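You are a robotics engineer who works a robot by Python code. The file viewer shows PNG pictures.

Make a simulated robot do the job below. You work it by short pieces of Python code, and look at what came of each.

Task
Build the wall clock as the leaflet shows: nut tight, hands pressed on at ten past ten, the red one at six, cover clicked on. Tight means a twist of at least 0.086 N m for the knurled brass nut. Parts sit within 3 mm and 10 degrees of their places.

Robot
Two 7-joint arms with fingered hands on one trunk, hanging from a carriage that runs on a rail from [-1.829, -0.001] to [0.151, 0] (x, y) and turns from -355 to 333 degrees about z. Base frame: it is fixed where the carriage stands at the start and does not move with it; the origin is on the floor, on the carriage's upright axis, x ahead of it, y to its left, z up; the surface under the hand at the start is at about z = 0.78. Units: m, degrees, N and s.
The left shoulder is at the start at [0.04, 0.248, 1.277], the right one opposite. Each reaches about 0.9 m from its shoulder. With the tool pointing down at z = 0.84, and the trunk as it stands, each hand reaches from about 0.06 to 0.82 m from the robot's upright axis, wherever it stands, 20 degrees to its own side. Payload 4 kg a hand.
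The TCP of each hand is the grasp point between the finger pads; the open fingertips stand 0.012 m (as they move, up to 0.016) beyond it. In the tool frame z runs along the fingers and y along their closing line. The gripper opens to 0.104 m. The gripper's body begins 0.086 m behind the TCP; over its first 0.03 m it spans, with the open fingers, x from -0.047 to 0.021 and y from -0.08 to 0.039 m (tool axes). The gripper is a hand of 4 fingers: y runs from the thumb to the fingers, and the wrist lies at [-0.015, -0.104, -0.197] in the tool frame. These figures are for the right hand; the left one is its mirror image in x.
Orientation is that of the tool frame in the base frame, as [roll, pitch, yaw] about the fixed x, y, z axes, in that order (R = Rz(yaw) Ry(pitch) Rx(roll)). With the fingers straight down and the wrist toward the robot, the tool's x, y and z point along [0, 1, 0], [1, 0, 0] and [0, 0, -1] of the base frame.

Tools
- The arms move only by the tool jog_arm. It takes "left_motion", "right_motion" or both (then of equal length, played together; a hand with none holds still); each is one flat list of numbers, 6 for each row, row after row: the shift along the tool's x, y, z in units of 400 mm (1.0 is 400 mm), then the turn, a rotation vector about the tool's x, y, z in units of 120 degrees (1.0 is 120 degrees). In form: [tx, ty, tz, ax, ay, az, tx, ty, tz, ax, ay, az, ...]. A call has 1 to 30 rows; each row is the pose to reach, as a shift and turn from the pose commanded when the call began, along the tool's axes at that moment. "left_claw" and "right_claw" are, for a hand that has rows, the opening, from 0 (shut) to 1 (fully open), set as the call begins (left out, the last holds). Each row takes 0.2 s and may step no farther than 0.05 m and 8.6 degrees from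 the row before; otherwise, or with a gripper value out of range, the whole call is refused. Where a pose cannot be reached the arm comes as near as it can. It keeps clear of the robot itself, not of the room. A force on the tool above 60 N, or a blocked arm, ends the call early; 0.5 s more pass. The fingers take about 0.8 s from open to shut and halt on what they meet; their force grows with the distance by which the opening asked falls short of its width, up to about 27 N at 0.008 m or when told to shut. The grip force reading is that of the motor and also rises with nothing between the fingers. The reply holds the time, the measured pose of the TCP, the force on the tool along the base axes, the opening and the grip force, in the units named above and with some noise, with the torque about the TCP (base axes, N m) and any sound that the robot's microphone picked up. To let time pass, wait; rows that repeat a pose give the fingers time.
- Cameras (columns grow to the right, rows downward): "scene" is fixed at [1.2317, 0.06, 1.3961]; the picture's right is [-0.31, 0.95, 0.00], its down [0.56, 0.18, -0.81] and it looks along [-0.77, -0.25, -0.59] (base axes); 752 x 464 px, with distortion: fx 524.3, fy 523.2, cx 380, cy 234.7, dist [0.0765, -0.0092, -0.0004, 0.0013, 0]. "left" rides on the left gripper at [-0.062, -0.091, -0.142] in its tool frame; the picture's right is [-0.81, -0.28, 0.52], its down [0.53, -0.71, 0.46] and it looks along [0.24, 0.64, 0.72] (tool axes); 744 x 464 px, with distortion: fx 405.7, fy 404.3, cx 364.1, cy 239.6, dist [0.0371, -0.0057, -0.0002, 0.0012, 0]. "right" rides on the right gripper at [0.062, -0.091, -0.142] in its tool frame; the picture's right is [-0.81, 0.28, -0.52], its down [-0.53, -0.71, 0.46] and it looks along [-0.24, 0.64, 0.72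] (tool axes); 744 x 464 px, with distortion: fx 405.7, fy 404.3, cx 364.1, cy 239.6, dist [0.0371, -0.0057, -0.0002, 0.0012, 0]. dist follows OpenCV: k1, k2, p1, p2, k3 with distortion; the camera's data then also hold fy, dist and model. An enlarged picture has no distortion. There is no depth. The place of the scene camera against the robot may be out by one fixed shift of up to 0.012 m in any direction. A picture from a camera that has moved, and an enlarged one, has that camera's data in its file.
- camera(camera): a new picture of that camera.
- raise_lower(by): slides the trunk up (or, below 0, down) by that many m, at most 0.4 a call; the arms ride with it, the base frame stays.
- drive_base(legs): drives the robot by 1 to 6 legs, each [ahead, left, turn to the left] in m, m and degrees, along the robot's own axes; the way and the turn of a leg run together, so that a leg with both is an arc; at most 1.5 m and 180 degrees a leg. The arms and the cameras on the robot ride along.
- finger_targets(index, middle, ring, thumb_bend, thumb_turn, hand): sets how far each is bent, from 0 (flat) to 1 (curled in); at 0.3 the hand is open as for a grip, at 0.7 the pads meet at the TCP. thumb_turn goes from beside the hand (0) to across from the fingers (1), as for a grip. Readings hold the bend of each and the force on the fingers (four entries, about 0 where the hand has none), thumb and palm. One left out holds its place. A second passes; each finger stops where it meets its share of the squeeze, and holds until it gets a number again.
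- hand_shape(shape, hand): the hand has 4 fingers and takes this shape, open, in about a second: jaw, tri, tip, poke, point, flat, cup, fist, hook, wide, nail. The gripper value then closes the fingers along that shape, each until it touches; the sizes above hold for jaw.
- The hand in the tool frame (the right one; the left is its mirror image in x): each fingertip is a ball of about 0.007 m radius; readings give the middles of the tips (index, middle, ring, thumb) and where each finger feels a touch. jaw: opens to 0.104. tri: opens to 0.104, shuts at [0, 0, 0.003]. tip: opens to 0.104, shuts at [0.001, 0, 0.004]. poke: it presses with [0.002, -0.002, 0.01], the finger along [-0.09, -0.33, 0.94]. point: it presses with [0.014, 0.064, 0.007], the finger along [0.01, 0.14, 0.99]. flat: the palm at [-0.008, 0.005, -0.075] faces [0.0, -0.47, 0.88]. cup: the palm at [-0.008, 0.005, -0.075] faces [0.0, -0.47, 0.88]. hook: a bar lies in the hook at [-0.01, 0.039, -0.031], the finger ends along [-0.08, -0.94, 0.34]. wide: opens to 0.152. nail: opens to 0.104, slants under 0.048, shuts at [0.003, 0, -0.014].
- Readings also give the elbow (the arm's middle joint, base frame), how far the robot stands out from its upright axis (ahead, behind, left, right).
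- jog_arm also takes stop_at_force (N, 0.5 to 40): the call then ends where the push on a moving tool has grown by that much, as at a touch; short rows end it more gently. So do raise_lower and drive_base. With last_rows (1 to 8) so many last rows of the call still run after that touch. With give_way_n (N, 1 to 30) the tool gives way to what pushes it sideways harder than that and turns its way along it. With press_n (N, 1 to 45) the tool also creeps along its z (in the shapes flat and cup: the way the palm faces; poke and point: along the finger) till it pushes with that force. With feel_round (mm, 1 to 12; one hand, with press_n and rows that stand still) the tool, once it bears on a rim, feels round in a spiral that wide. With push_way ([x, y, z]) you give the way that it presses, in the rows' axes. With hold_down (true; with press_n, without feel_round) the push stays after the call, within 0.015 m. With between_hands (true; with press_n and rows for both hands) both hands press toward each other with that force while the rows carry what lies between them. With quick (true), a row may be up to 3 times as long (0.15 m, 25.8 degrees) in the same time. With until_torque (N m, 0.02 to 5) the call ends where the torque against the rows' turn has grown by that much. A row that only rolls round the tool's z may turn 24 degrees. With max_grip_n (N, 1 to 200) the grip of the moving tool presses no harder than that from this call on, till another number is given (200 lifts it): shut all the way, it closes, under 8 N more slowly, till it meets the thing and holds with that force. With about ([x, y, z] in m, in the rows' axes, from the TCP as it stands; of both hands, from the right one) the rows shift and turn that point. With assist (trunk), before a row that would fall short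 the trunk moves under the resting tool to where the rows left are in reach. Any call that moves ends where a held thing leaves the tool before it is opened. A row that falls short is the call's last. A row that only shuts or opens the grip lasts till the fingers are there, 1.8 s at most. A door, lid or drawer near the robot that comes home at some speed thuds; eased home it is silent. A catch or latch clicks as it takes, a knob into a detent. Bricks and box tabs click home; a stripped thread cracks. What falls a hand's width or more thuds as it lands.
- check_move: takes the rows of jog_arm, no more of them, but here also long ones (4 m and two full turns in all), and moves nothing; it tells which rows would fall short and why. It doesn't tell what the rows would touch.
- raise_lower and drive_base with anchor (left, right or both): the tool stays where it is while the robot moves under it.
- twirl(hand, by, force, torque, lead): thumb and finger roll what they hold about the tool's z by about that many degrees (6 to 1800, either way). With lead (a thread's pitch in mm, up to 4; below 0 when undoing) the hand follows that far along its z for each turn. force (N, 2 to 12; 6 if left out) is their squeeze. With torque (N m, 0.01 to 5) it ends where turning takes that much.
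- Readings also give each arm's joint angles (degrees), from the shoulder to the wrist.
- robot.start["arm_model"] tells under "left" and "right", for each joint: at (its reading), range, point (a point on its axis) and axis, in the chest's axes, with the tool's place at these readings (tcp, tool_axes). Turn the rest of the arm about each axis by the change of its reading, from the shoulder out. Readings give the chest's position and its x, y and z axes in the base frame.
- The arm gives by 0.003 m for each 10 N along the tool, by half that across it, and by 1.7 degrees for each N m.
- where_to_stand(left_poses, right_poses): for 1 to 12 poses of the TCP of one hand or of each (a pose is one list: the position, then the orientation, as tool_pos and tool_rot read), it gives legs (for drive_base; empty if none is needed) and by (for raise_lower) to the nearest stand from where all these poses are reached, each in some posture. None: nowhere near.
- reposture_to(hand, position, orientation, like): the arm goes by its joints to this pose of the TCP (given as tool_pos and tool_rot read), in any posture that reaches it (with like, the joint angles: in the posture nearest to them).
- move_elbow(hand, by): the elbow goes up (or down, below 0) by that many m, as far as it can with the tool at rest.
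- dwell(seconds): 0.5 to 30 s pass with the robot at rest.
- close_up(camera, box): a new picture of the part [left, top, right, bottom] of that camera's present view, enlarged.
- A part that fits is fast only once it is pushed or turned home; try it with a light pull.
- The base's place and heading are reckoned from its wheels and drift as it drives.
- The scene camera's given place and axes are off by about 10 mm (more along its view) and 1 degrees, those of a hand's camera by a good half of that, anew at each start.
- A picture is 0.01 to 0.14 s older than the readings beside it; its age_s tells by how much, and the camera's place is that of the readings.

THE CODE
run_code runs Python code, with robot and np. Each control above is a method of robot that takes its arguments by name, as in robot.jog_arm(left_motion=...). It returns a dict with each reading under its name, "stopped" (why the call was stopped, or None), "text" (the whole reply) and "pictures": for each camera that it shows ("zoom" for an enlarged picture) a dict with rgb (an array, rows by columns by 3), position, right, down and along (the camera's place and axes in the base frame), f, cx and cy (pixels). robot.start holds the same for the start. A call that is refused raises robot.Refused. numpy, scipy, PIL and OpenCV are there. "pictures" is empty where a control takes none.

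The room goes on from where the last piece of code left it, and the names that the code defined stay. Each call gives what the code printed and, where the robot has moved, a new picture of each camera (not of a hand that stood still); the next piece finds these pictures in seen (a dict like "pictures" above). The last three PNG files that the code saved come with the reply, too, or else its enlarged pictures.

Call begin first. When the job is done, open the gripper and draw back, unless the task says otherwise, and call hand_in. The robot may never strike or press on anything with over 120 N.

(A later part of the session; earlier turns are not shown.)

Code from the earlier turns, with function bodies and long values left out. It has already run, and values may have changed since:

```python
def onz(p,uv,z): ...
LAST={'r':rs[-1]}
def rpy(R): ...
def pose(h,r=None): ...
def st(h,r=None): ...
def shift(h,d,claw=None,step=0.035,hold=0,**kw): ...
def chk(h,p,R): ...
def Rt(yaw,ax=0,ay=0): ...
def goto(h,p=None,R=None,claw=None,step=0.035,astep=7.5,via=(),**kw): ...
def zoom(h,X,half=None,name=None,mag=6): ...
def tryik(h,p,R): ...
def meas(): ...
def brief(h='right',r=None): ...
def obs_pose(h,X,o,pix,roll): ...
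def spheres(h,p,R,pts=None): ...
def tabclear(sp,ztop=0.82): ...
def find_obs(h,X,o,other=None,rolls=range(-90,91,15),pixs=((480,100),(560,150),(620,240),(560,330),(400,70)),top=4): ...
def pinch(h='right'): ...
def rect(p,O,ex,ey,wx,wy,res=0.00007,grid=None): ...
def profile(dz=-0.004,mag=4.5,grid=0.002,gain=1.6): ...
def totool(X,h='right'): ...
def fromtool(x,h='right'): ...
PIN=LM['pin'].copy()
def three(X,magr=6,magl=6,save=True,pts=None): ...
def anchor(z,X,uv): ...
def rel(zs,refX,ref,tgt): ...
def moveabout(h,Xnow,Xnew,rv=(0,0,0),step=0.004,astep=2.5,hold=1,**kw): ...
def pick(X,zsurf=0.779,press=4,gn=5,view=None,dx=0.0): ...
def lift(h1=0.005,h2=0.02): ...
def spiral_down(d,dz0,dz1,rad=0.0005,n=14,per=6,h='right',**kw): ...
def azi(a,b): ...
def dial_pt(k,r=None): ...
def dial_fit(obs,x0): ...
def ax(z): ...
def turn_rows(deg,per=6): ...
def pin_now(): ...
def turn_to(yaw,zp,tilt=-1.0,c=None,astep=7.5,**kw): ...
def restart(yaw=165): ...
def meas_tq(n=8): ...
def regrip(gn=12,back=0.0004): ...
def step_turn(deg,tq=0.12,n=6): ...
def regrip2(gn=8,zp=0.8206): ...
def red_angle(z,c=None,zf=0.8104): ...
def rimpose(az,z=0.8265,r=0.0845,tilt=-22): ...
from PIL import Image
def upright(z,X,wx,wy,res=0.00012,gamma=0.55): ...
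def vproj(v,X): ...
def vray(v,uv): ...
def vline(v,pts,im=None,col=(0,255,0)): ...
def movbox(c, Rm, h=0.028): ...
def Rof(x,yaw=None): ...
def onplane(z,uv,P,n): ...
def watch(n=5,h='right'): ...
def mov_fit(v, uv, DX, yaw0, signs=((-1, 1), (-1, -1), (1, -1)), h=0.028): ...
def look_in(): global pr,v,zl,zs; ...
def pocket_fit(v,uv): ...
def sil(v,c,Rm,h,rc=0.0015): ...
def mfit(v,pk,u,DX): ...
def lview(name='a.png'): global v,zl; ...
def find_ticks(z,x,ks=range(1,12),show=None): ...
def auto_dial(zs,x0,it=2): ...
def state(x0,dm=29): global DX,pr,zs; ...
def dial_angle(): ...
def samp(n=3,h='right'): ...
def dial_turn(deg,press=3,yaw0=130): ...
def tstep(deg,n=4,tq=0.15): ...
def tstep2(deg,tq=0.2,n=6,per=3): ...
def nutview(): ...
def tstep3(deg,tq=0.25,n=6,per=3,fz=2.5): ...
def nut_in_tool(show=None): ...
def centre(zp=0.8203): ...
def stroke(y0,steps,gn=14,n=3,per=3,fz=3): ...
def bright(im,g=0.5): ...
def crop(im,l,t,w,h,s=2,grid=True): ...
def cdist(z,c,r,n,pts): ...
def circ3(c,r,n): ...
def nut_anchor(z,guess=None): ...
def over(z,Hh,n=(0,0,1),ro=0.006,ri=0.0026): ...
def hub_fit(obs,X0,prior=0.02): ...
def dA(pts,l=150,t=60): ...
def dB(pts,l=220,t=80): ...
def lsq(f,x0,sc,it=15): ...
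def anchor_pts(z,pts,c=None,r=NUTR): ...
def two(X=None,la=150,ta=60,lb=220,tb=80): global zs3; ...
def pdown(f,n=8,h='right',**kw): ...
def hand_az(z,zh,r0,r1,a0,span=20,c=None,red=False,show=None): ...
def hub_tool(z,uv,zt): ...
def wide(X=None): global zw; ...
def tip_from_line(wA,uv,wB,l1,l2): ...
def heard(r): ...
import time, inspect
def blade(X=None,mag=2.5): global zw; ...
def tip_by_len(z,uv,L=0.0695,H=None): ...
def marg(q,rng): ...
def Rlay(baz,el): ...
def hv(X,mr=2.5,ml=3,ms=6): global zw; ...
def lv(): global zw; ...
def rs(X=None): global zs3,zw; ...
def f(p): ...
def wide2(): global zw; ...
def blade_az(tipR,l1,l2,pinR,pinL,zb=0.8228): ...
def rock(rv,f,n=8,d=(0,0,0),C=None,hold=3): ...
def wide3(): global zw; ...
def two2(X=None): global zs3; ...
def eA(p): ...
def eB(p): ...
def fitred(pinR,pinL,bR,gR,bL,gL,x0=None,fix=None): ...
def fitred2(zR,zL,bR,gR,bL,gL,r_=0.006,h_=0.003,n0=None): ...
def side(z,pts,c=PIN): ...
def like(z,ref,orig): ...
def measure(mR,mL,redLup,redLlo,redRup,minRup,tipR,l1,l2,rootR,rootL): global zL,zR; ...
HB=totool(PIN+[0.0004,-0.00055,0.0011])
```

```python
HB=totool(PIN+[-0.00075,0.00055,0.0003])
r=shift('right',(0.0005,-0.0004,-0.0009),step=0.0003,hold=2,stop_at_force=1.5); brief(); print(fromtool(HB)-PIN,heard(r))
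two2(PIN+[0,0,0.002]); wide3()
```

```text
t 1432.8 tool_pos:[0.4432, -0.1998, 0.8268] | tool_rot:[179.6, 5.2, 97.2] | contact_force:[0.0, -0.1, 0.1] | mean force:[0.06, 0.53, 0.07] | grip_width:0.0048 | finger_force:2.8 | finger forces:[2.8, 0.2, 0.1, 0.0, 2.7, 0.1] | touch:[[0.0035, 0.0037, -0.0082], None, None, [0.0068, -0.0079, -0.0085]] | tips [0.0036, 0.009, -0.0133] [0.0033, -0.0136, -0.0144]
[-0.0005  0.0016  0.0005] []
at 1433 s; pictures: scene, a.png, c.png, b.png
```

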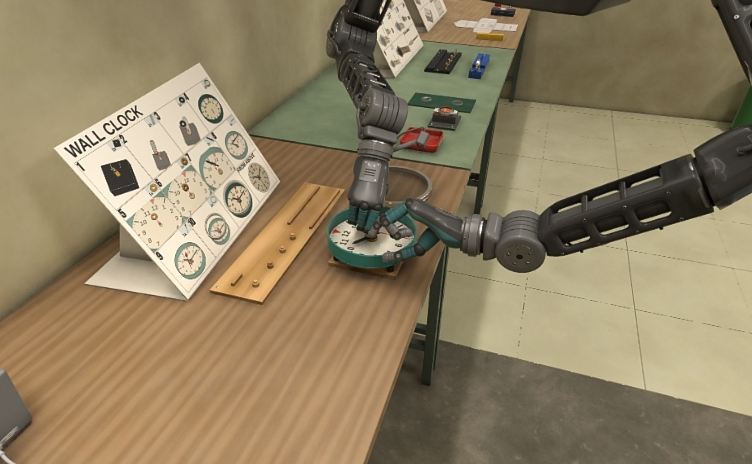

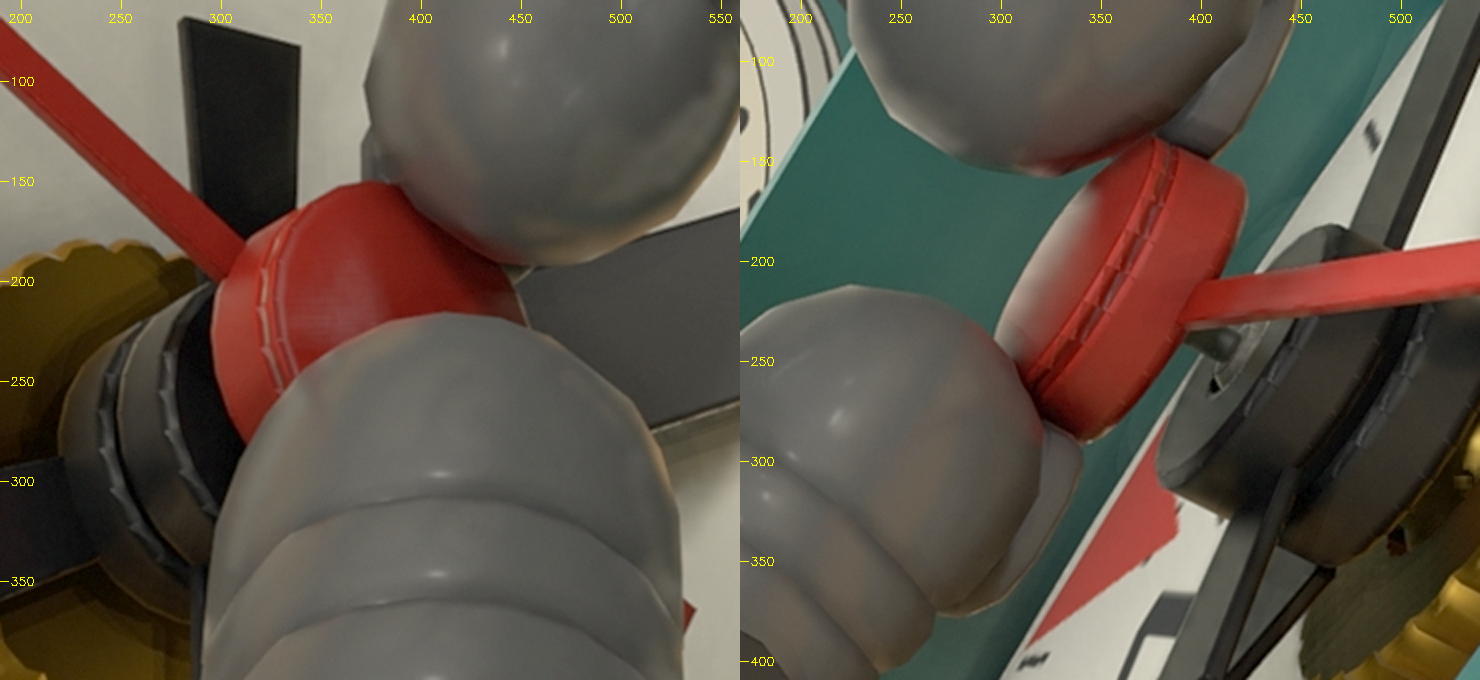

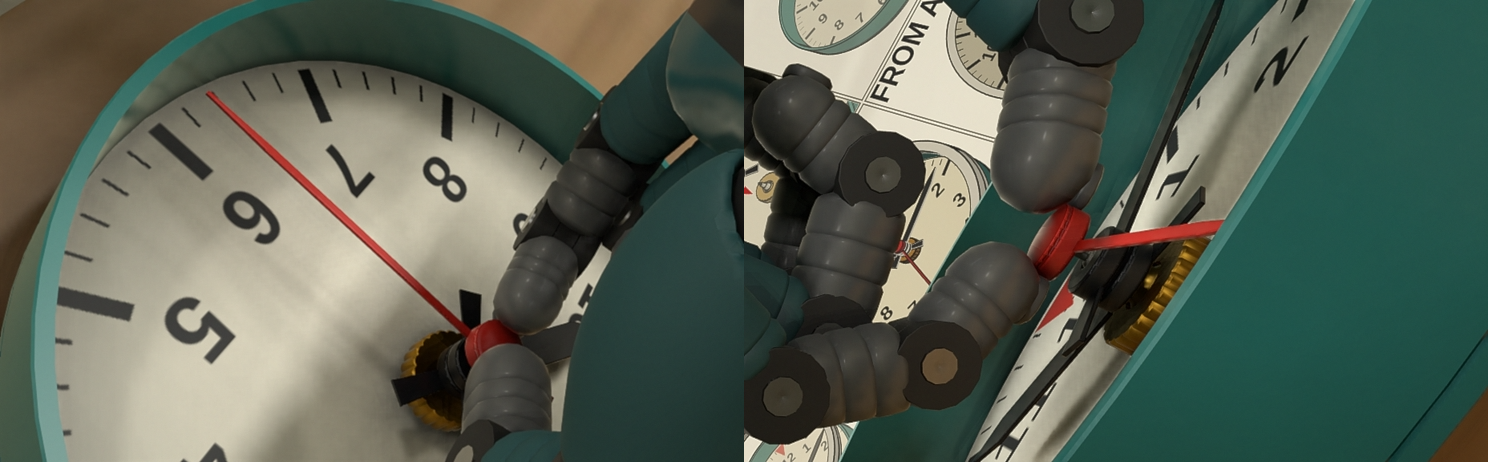

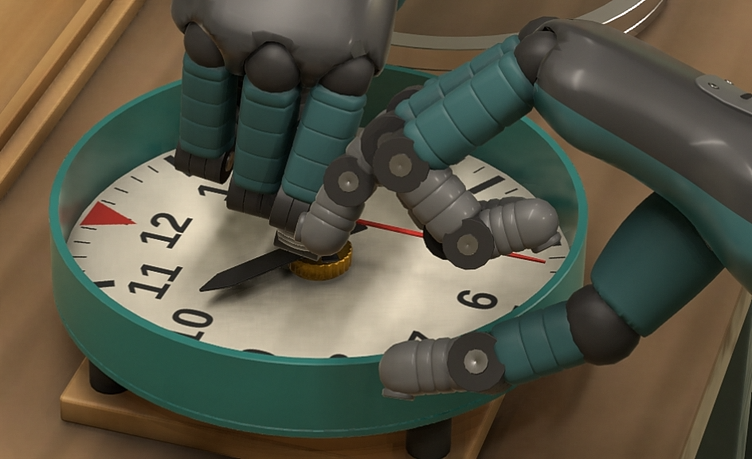

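```python
off=measure([(208,298),(187,325),(177,370),(179,420),(196,478),(218,515)],(1241,353),[(1180,148),(1238,177)],[(1045,420),(1078,440)],[(246,240),(284,217),(324,195)],[(200,287),(170,306),(97,350)],(209,93),(1080,245),(1220,226),(233,260),(1196,305))
print(LAST['r']['text'])
```

```text
anchor mm [-0.76 -0.95] res [ 0.9  0.8 -1.2 -1.5  0.2  1.6]
L [-5.87 -5.86] [5.64 5.76] R [6.86 6.87 6.82] [6.21 6.17 6.14]
offset mm [0.0619 0.7157]
az 87.64693336562624 el 0.2442342551963256 len 0.07457024431620589 centre [0.0002 0.0009 0.0006] [0.00011873267447641869, 0.00011873267447627481]
t: 1432.8
left_tool_pos: [0.5438, -0.1465, 0.8822]
left_tool_rot: [131.3, -28.7, -1.3]
left_contact_force: [0.3, -0.4, 0.0]
left_mean force: [0.13, 0.39, 0.09]
left_ft_torque: [0.0, 0.03, -0.03]
left_grip_width: 0.0323
left_finger_force: 0.0
left_shape: tip
left_bend: [0.58, 0.93, 0.95, 0.58, 1.0]
left_finger forces: [0.0, 0.0, 0.0, 0.1, 0.1, 0.0]
left_fingertips: [[0.0008, 0.0218, 0.0042], [0.0085, -0.0031, -0.0471], [0.0257, -0.0065, -0.0549], [0.0005, -0.0235, 0.0029]]
left_joint angles: [33.0, 52.4, -90.5, 98.4, -132.6, -32.3, 146.6]
left_elbow: [0.5266, 0.3393, 1.1583]
right_tool_pos: [0.4432, -0.1998, 0.8268]
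right_tool_rot: [179.6, 5.2, 97.2]
right_contact_force: [0.0, -0.1, 0.1]
right_mean force: [0.06, 0.53, 0.07]
right_ft_torque: [0.02, 0.01, 0.02]
right_grip_width: 0.0048
right_finger_force: 2.8
right_shape: nail
right_bend: [0.75, 0.97, 0.99, 0.5, 1.0]
right_finger forces: [2.8, 0.2, 0.1, 0.0, 2.7, 0.1]
right_fingertips: [[0.0036, 0.009, -0.0133], [-0.0087, -0.0031, -0.054], [-0.025, -0.0061, -0.0612], [0.0033, -0.0136, -0.0144]]
right_touch: [[0.0035, 0.0037, -0.0082], -, -, [0.0068, -0.0079, -0.0085]]
right_joint angles: [6.3, 30.2, -58.2, 112.5, -0.7, -57.7, 28.5]
right_elbow: [0.0334, -0.3801, 1.057]
right joints allow a turn about the tool's z of: [90.0, -190.0]
trunk travel left (down, up): [-0.469, 0.294]
robot x, y, heading: [0.1522, 0.0015, -29.5]
stands out: [0.432, 0.094, 0.556, 0.465]
chest position: [0.1476, 0.0009, 1.3466]
chest axes: [[0.8691, -0.4946, 0.0], [0.4946, 0.8691, 0.0], [0.0, 0.0, 1.0]]
at 1433 s; pictures: none, as the robot has not moved
```

```python
HB=totool(PIN+[0.0001,0.0008,0.0002])
r=shift('right',(0,-0.0007,0),step=0.0003,hold=1); brief()
r=rock((0,0,0),1.5,n=6,d=(0,-0.0002,0),C=fromtool(HB),hold=2); brief(); print(fromtool(HB)-PIN,heard(r))
two2(PIN+[0,0,0.002]); wide3()
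```

```text
t 1433.7 tool_pos:[0.445, -0.2006, 0.8268] | tool_rot:[179.6, 5.2, 97.2] | contact_force:[-0.6, -0.3, 0.0] | grip_width:0.0048 | finger_force:2.7 | finger forces:[2.9, 0.0, 0.0, 0.1, 2.7, 0.0] | touch:[[0.0048, 0.004, -0.0081], None, None, [0.0067, -0.0083, -0.0078]] | tips [0.0036, 0.009, -0.0133] [0.0033, -0.0136, -0.0144]
t 1435.8 tool_pos:[0.4439, -0.2001, 0.8236] | tool_rot:[179.6, 5.2, 97.2] | contact_force:[-0.7, 0.8, 2.5] | mean force:[-0.77, 0.22, 2.26] | grip_width:0.0054 | finger_force:4.9 | finger forces:[3.8, 0.1, 0.1, 0.1, 5.4, 0.0] | touch:[[0.0036, 0.0049, -0.0072], None, None, [0.0052, -0.0077, -0.0077]] | tips [0.0036, 0.009, -0.0133] [0.0033, -0.0136, -0.0144]
   >> heard: snap
[ 0.0008  0.0005 -0.003 ] ['heard: snap']
at 1436 s; pictures: scene, right, a.png, c.png, b.png
```

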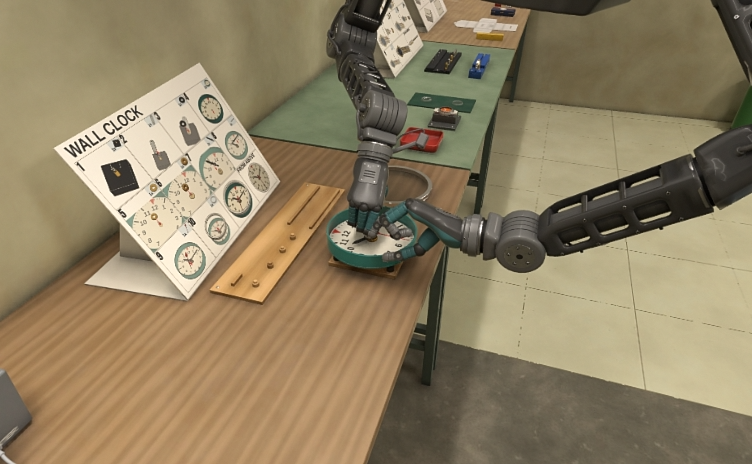

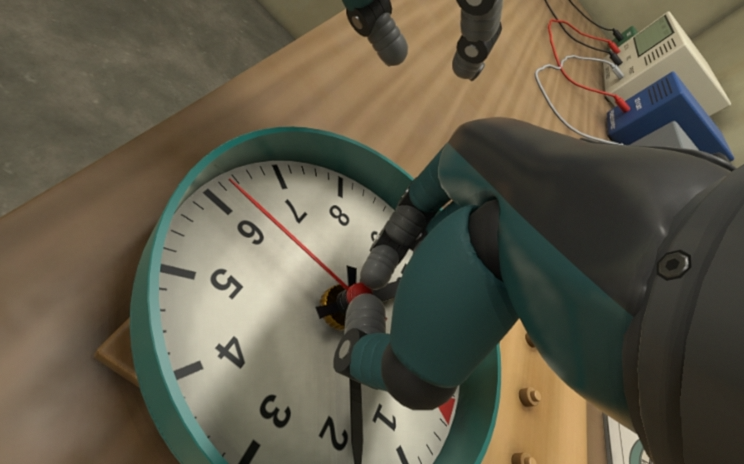

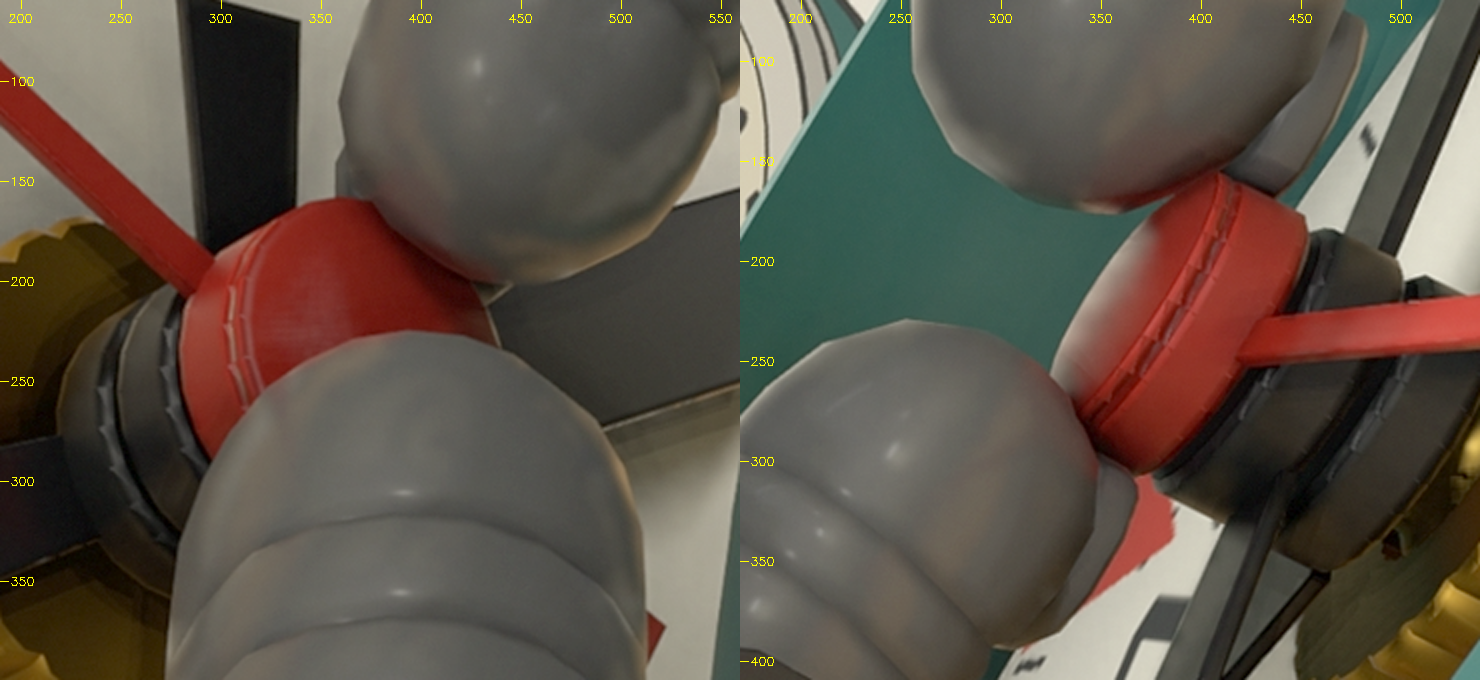

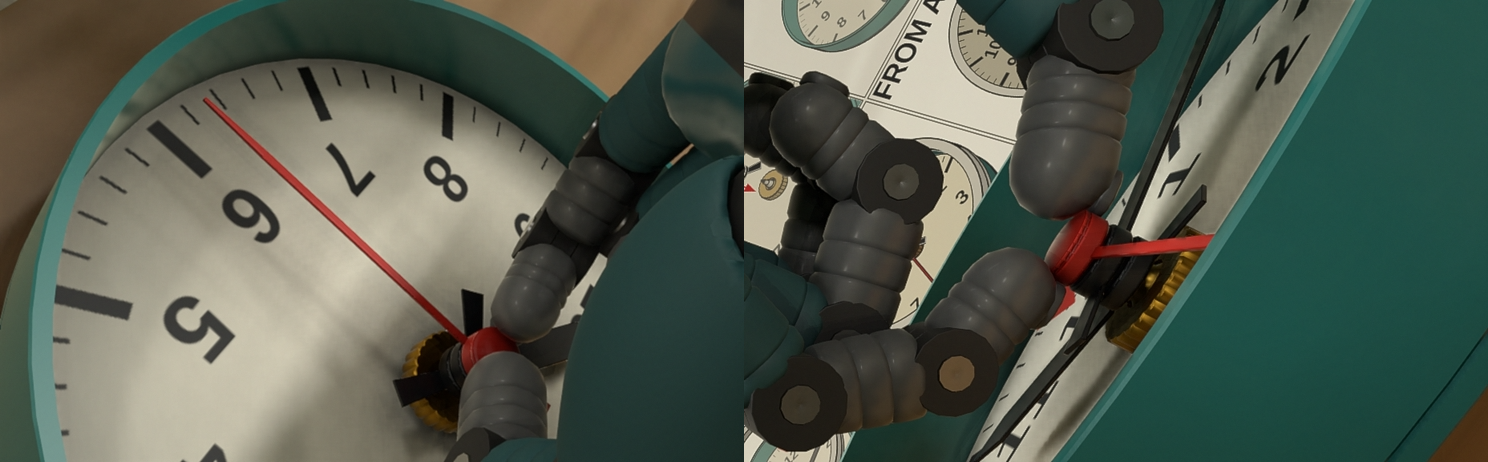

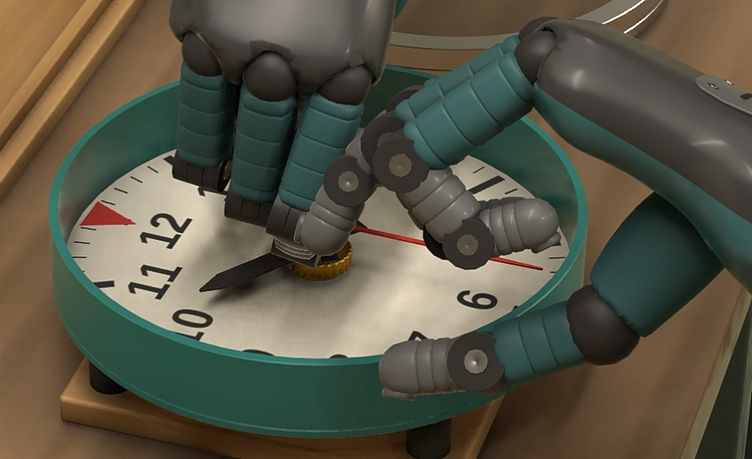

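```python
r=shift('right',(0,0,0.0012),claw=0.017/0.104,step=0.0004,hold=2); brief()
r=shift('right',(0,0,0.04),step=0.005,hold=1); brief()
two2(PIN+[0,0,0.0]); 
shift('left',(0.0,0.14,0.04),step=0.03)
shift('right',(0.03,-0.04,0.03),step=0.02)
z=zoom('right',PIN-[0,0,0.01],mag=1.8,name='b.png'); z2=zoom('scene',PIN,name='c.png'); print(dial_angle())
```

```text
t 1437.6 tool_pos:[0.4439, -0.2006, 0.8236] | tool_rot:[179.6, 5.2, 97.2] | contact_force:[0.1, -0.6, -0.4] | mean force:[0.29, 0.21, -0.37] | grip_width:0.0165 | finger_force:0.2 | finger forces:[0.0, 0.1, 0.0, 0.0, 0.0, 0.0] | tips [0.0024, 0.0159, -0.0133] [0.0017, -0.0175, -0.0152]
t 1439.7 tool_pos:[0.4443, -0.2004, 0.8637] | tool_rot:[179.6, 5.2, 97.2] | contact_force:[-0.4, -1.0, 0.2] | grip_width:0.0165 | finger_force:0.0 | finger forces:[0.1, 0.1, 0.1, 0.0, 0.0, 0.0] | tips [0.0024, 0.0159, -0.0133] [0.0017, -0.0175, -0.0152]
(np.float64(-92.7), np.float64(-97.5), 458)
at 1442 s; pictures: scene, right, left, a.png, b.png, c.png
```

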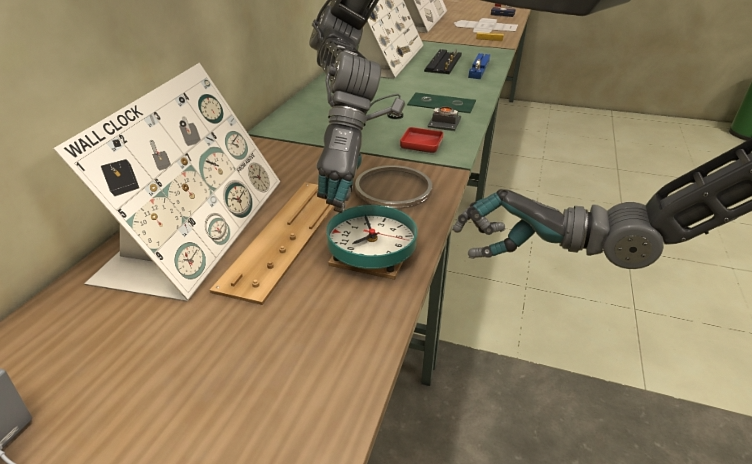

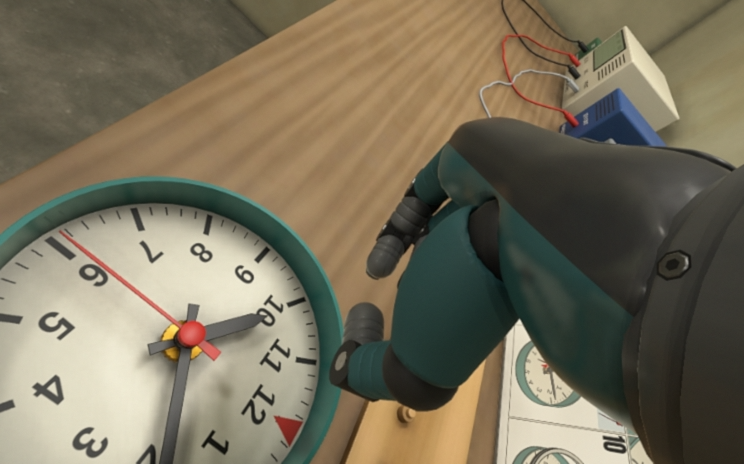

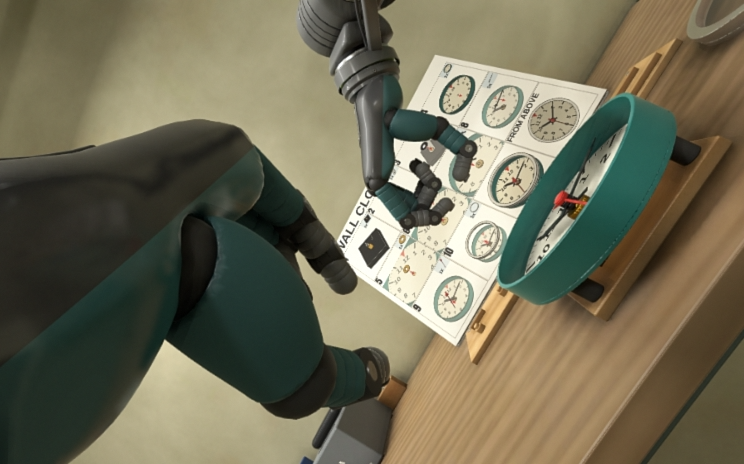

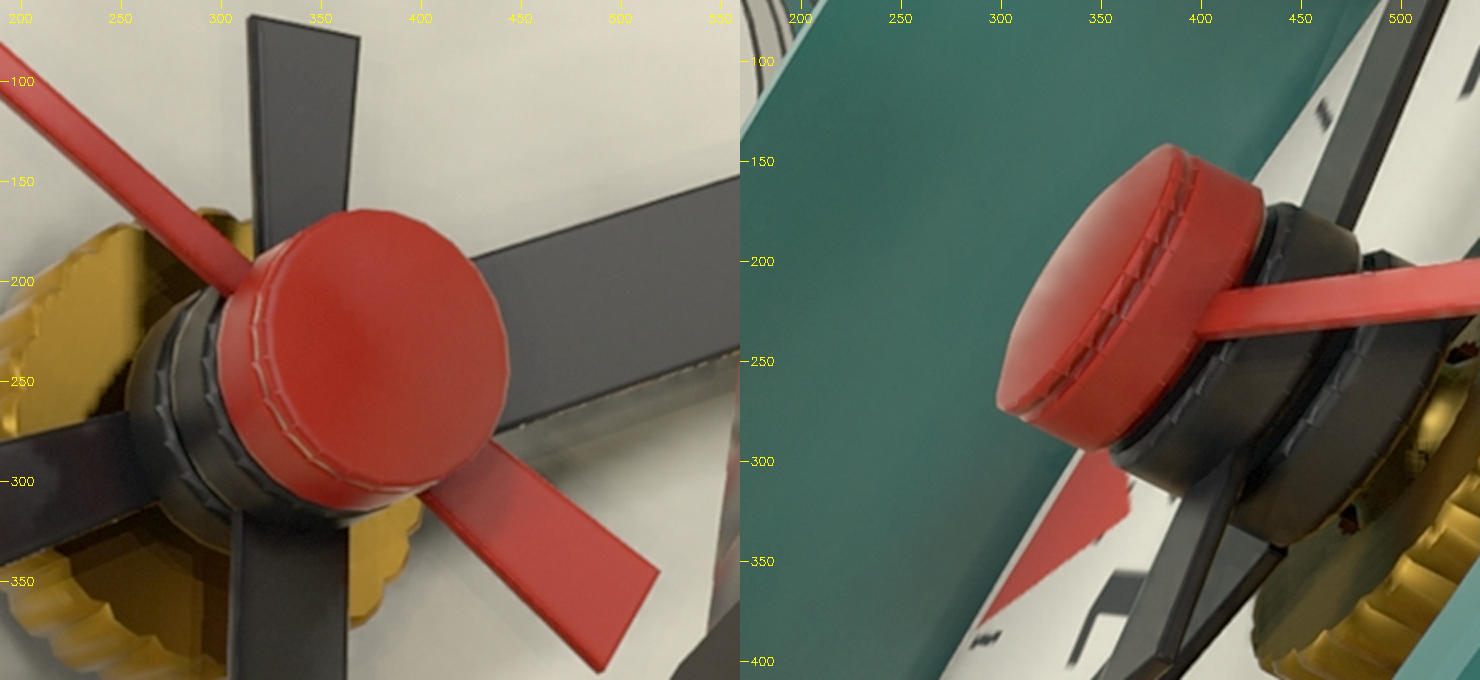

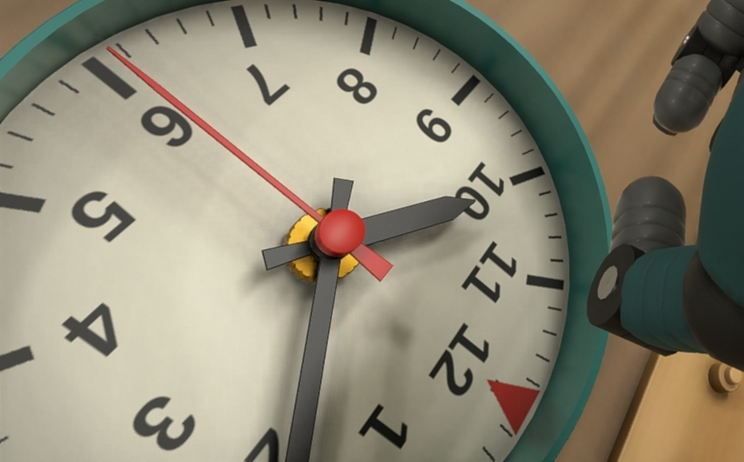

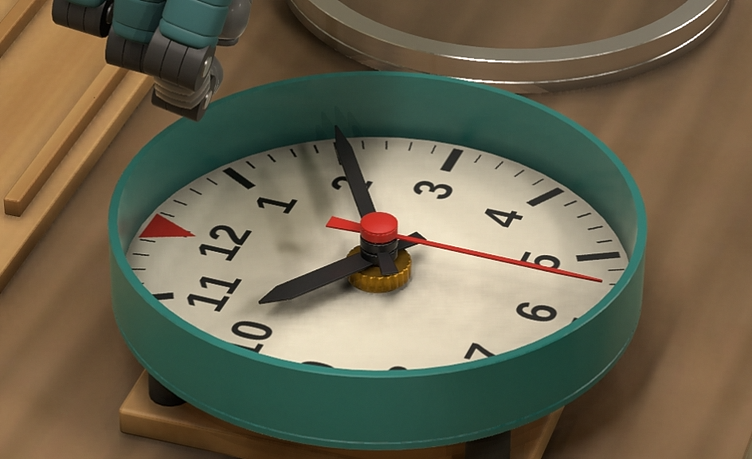

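```python
za=anchor(z,PIN+[0,0,0.0018],(341,231))
for nm,uv,zz in (('sec',(108,48),0.827),('hour',(474,203),0.8185),('min(mid)',(297,455),0.8235),('6',(131,93),0.8104),('12',(489,381),0.8104),('10',(511,181),0.8104),('3',(32,352),0.8104)):
    v=onz(za,uv,zz)-PIN; print(nm,round(np.linalg.norm(v[:2]),4),round(np.degrees(np.arctan2(v[1],v[0])),1))
a=robot.close_up(camera='left',box=[440,140,600,270])['pictures']['zoom']; Image.fromarray(a['rgb']).rotate(-62,expand=True,resample=Image.BICUBIC).save('a.png')
b=robot.close_up(camera='left',box=[490,70,615,170])['pictures']['zoom']; Image.fromarray(b['rgb']).rotate(-62,expand=True,resample=Image.BICUBIC).save('b.png')
z2=zoom('scene',(0.2,-0.225,0.79),name='c.png')
```

```text
sec 0.0744 87.4
hour 0.0464 -36.9
min(mid) 0.0532 -149.9
6 0.0663 86.8
12 0.0649 -91.7
10 0.067 -32.2
3 0.0653 147.8
at 1442 s; pictures: a.png, b.png, c.png
```

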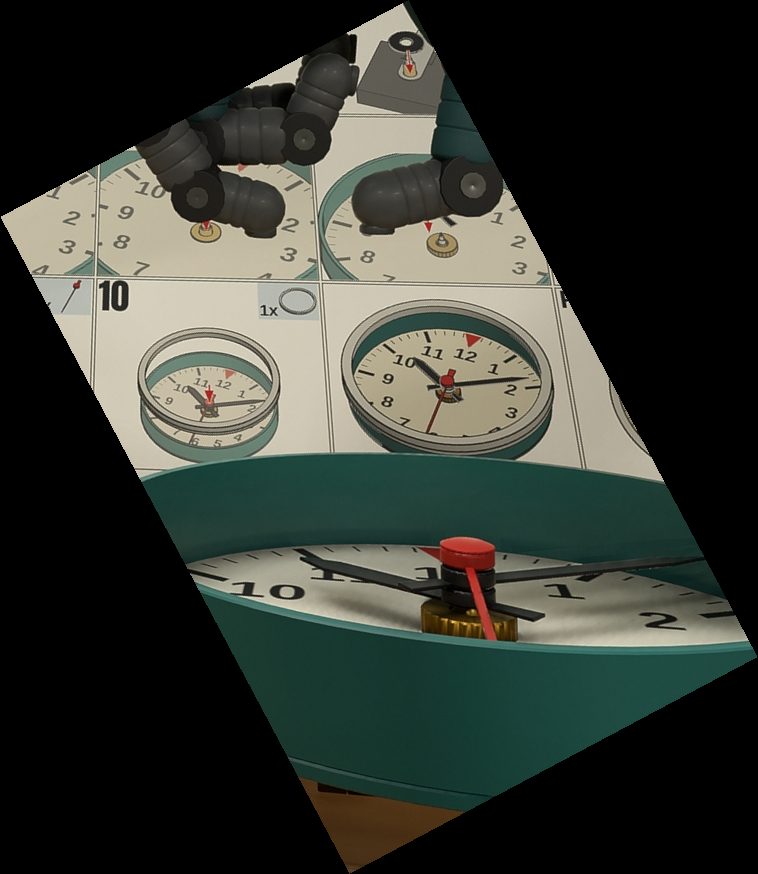

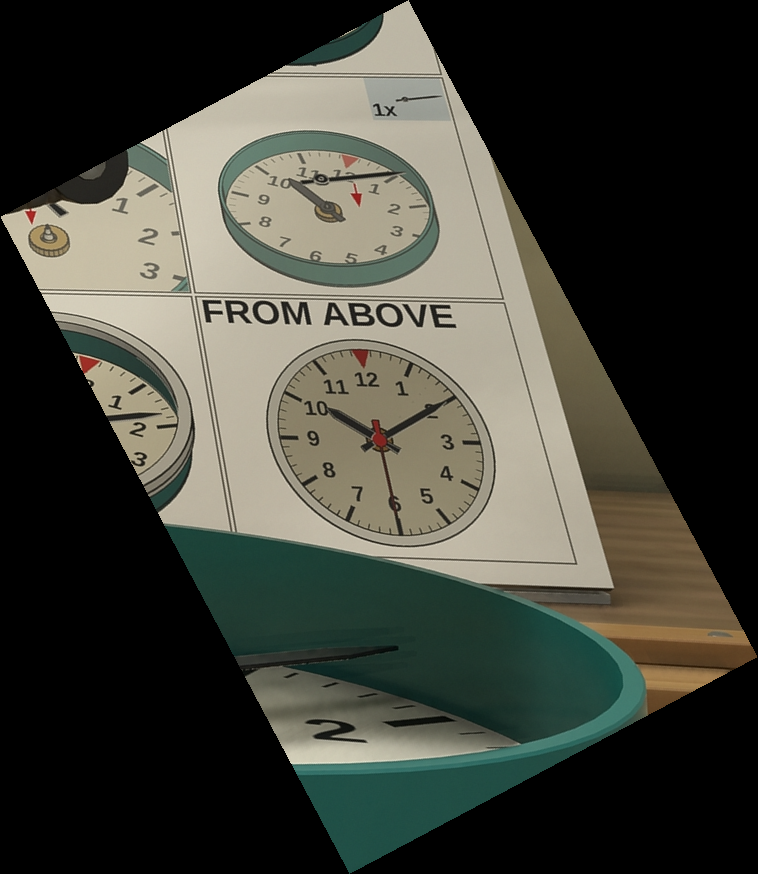

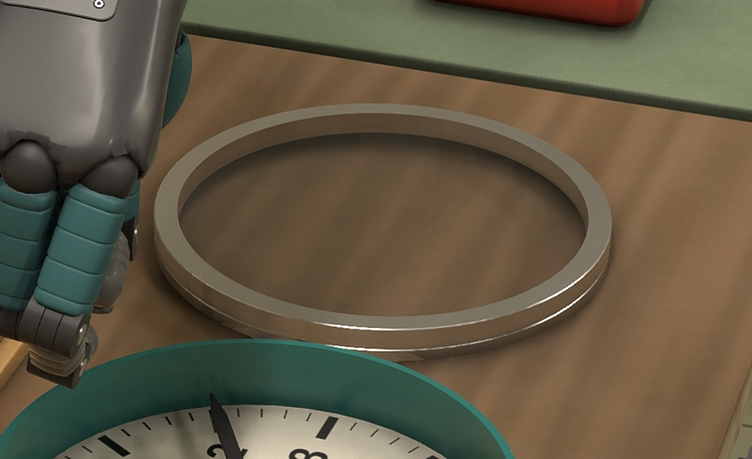

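```python
CC=np.array([0.20,-0.225,0.79])
for o,roll in [((0.28,0.04,0.80),60),((0.33,0.03,0.80),60),((0.22,0.05,0.80),60),((0.28,0.04,0.80),80)]:
    pL,RL=obs_pose('left',CC-[0,0,0.003],o,(540,150),roll); sl=spheres('left',pL,RL)
    dd=min(np.linalg.norm([max(0,np.linalg.norm((a-PIN)[:2])-0.086),max(0,a[2]-0.834)])-ra for a,ra in sl)
    print(o,roll,pL,rpy(RL),round(tabclear(sl,0.795),3),round(dd,3)); tryik('left',pL,RL)
Rp=Rt(150,0,0)
goto('right',(0.21,-0.22,0.90),Rp,step=0.03,astep=6); st('right')
z=zoom('right',CC,mag=1.2,name='a.png')
```

```text
(0.28, 0.04, 0.8) 60 [ 0.3264 -0.13    0.8216] [125.099  -26.8585  -4.4226] 0.012 0.037
left [  13.   41.  -94.   94. -137.  -43.  130.] 0.0 0.0 elbow [0.4493 0.3325 1.0877] wrist [0.3442 0.0906 0.8533]
(0.33, 0.03, 0.8) 60 [ 0.3455 -0.1455  0.8218] [125.0024 -26.8396 -14.5932] 0.012 0.01
left [  23.   40.  -99.   91. -148.  -42.  146.] 0.0 0.0 elbow [0.4848 0.3082 1.0985] wrist [0.4022 0.0685 0.8532]
(0.22, 0.05, 0.8) 60 [ 0.3025 -0.1058  0.8216] [125.1106 -26.8608   8.2109] 0.012 0.071
left [   4.   40.  -93.   95. -125.  -51.  112.] 0.0 0.0 elbow [0.4094 0.3484 1.0775] wrist [0.2716 0.1134 0.8533]
(0.28, 0.04, 0.8) 80 [ 0.3112 -0.127   0.8518] [119.2464 -46.2903  -1.8303] 0.039 0.058
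left [  12.   42.  -96.   98. -140.  -44.  109.] 0.0 0.0 elbow [0.4475 0.3393 1.0903] wrist [0.3249 0.0958 0.8663]
right t 1444.4 pos [0.2117, -0.216, 0.8992] rot [-180.0, 0.1, 149.7] F [-0.2, -0.3, 0.2] w 0.0165 gf 0.1 ff [0.0, 0.1, 0.1, 0.0, 0.1, 0.1] q [6.8, 77.3, -67.4, 141.0, 49.4, -34.3, -29.3]
at 1444 s; pictures: scene, right, a.png
```

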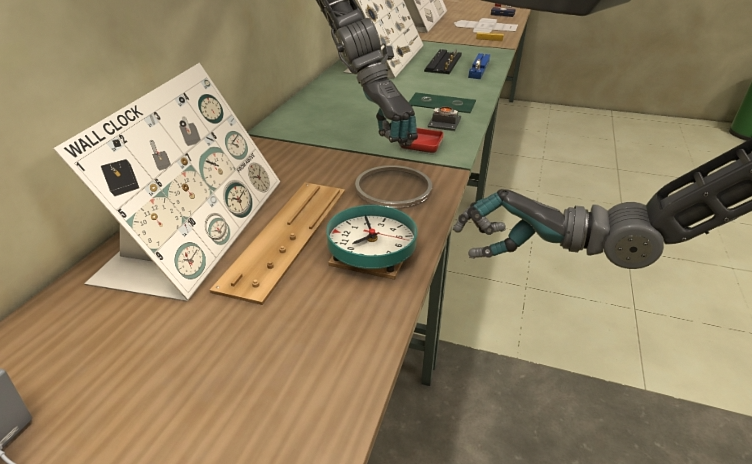

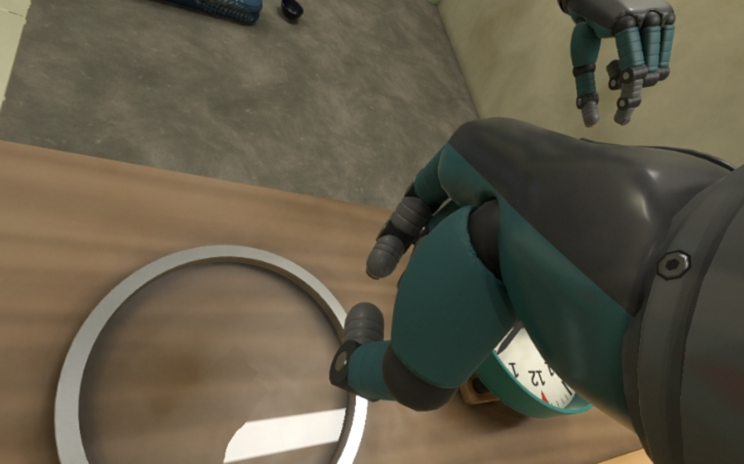

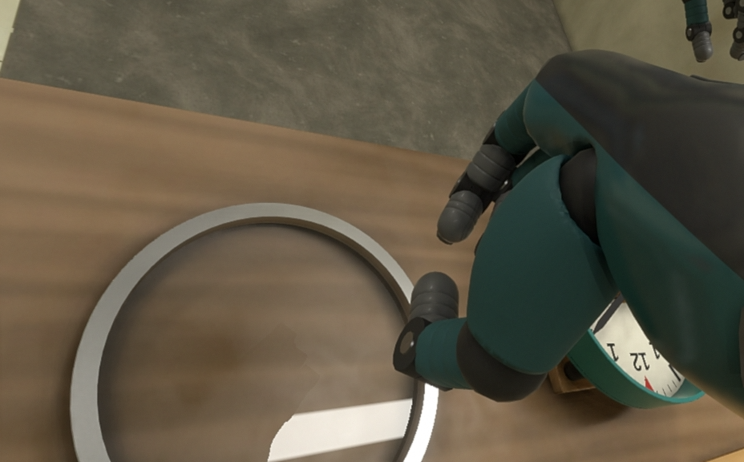

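```python
pL,RL=obs_pose('left',CC-[0,0,0.003],(0.26,0.05,0.803),(540,150),78)
pl_,Rl_=pose('left'); via=np.array([pL[0]+0.02,0.0,0.88])
chk('left',via,RL)
goto('left',via,RL,step=0.03,astep=6); goto('left',pL,RL,step=0.02); st('left')
zl=zoom('left',CC,mag=2.2); v=upright(zl,CC,0.11,0.03,0.00018); Image.fromarray(v['rgb']).save('a.png')
zl2=zoom('left',CC+[-0.083,-0.01,0],mag=6); v2=upright(zl2,CC+[-0.083,-0.01,-0.003],0.025,0.015,0.00005); Image.fromarray(v2['rgb']).save('b.png')
zr=zoom('right',CC+[0.08,-0.02,0],mag=4,name='c.png')
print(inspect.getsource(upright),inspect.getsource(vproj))
```

```text
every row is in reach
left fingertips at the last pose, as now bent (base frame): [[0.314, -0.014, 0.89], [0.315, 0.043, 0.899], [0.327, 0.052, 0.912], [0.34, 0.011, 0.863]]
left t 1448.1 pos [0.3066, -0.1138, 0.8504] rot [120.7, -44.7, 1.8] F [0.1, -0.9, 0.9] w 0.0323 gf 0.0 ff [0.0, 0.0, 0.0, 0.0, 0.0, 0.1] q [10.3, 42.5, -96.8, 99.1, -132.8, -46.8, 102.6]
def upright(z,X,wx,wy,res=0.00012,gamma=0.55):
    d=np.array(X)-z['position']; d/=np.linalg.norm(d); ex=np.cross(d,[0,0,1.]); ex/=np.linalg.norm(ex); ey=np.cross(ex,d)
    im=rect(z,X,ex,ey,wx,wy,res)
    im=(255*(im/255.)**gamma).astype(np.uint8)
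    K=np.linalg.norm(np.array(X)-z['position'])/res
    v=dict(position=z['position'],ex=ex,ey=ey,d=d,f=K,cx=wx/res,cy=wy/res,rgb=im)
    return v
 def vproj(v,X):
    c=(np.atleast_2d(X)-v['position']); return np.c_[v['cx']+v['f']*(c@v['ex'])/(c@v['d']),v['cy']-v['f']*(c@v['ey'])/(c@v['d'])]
at 1448 s; pictures: scene, left, a.png, b.png, c.png
```

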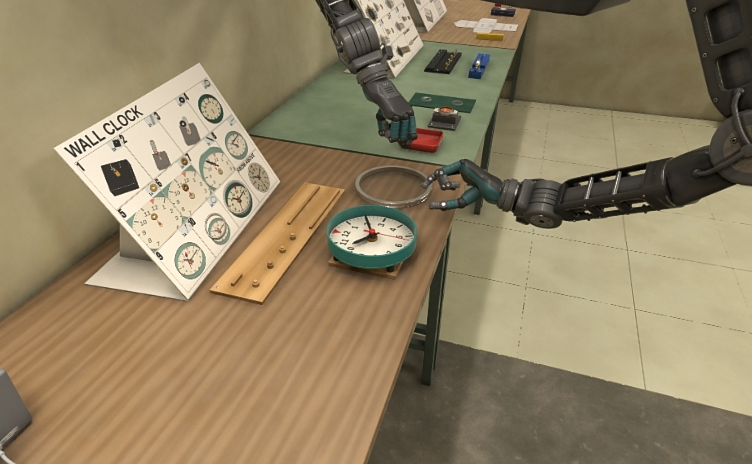

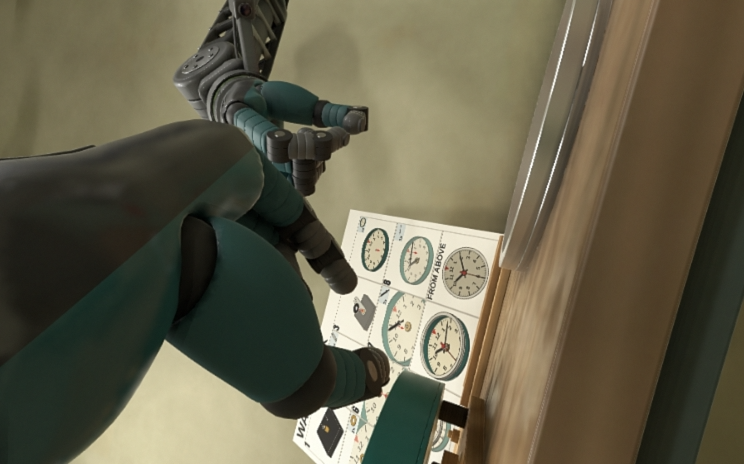

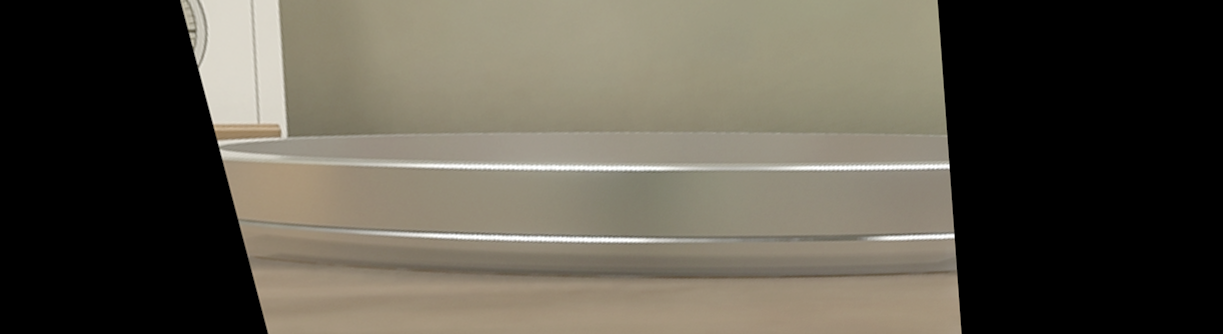

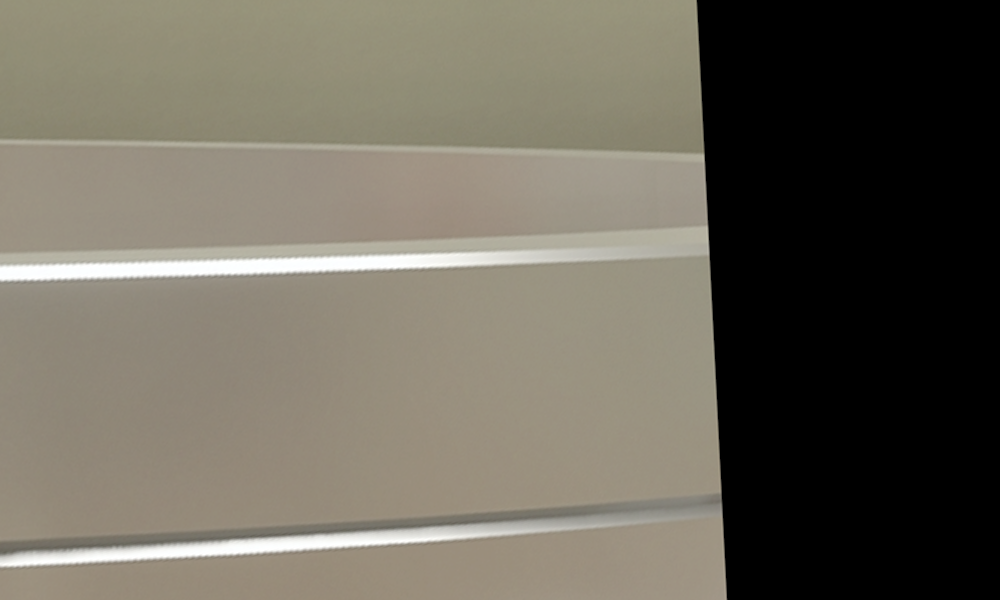

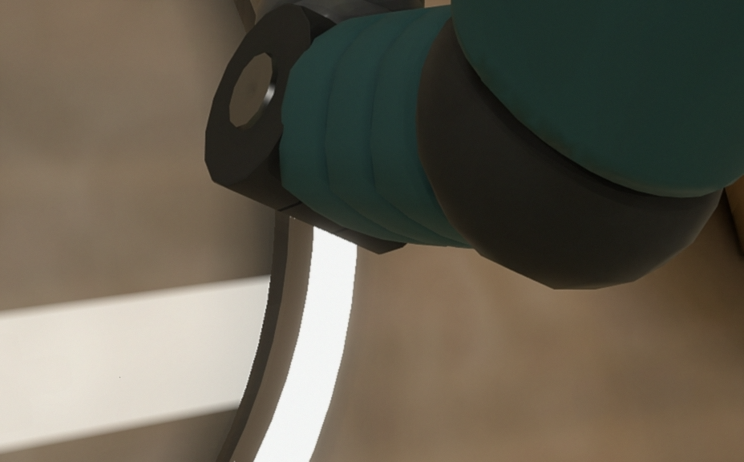

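```python
X=CC+[0.087,0.02,-0.004]
zl2=zoom('left',X,mag=6); v2=upright(zl2,X,0.022,0.014,0.00005); Image.fromarray(v2['rgb']).save('a.png')
shift('right',(-0.04,-0.04,0.0),step=0.02)
zr=zoom('right',CC,mag=1.05,name='c.png'); zs=zoom('scene',CC,name='b.png')
```

```text
at 1449 s; pictures: scene, right, a.png, c.png, b.png
```

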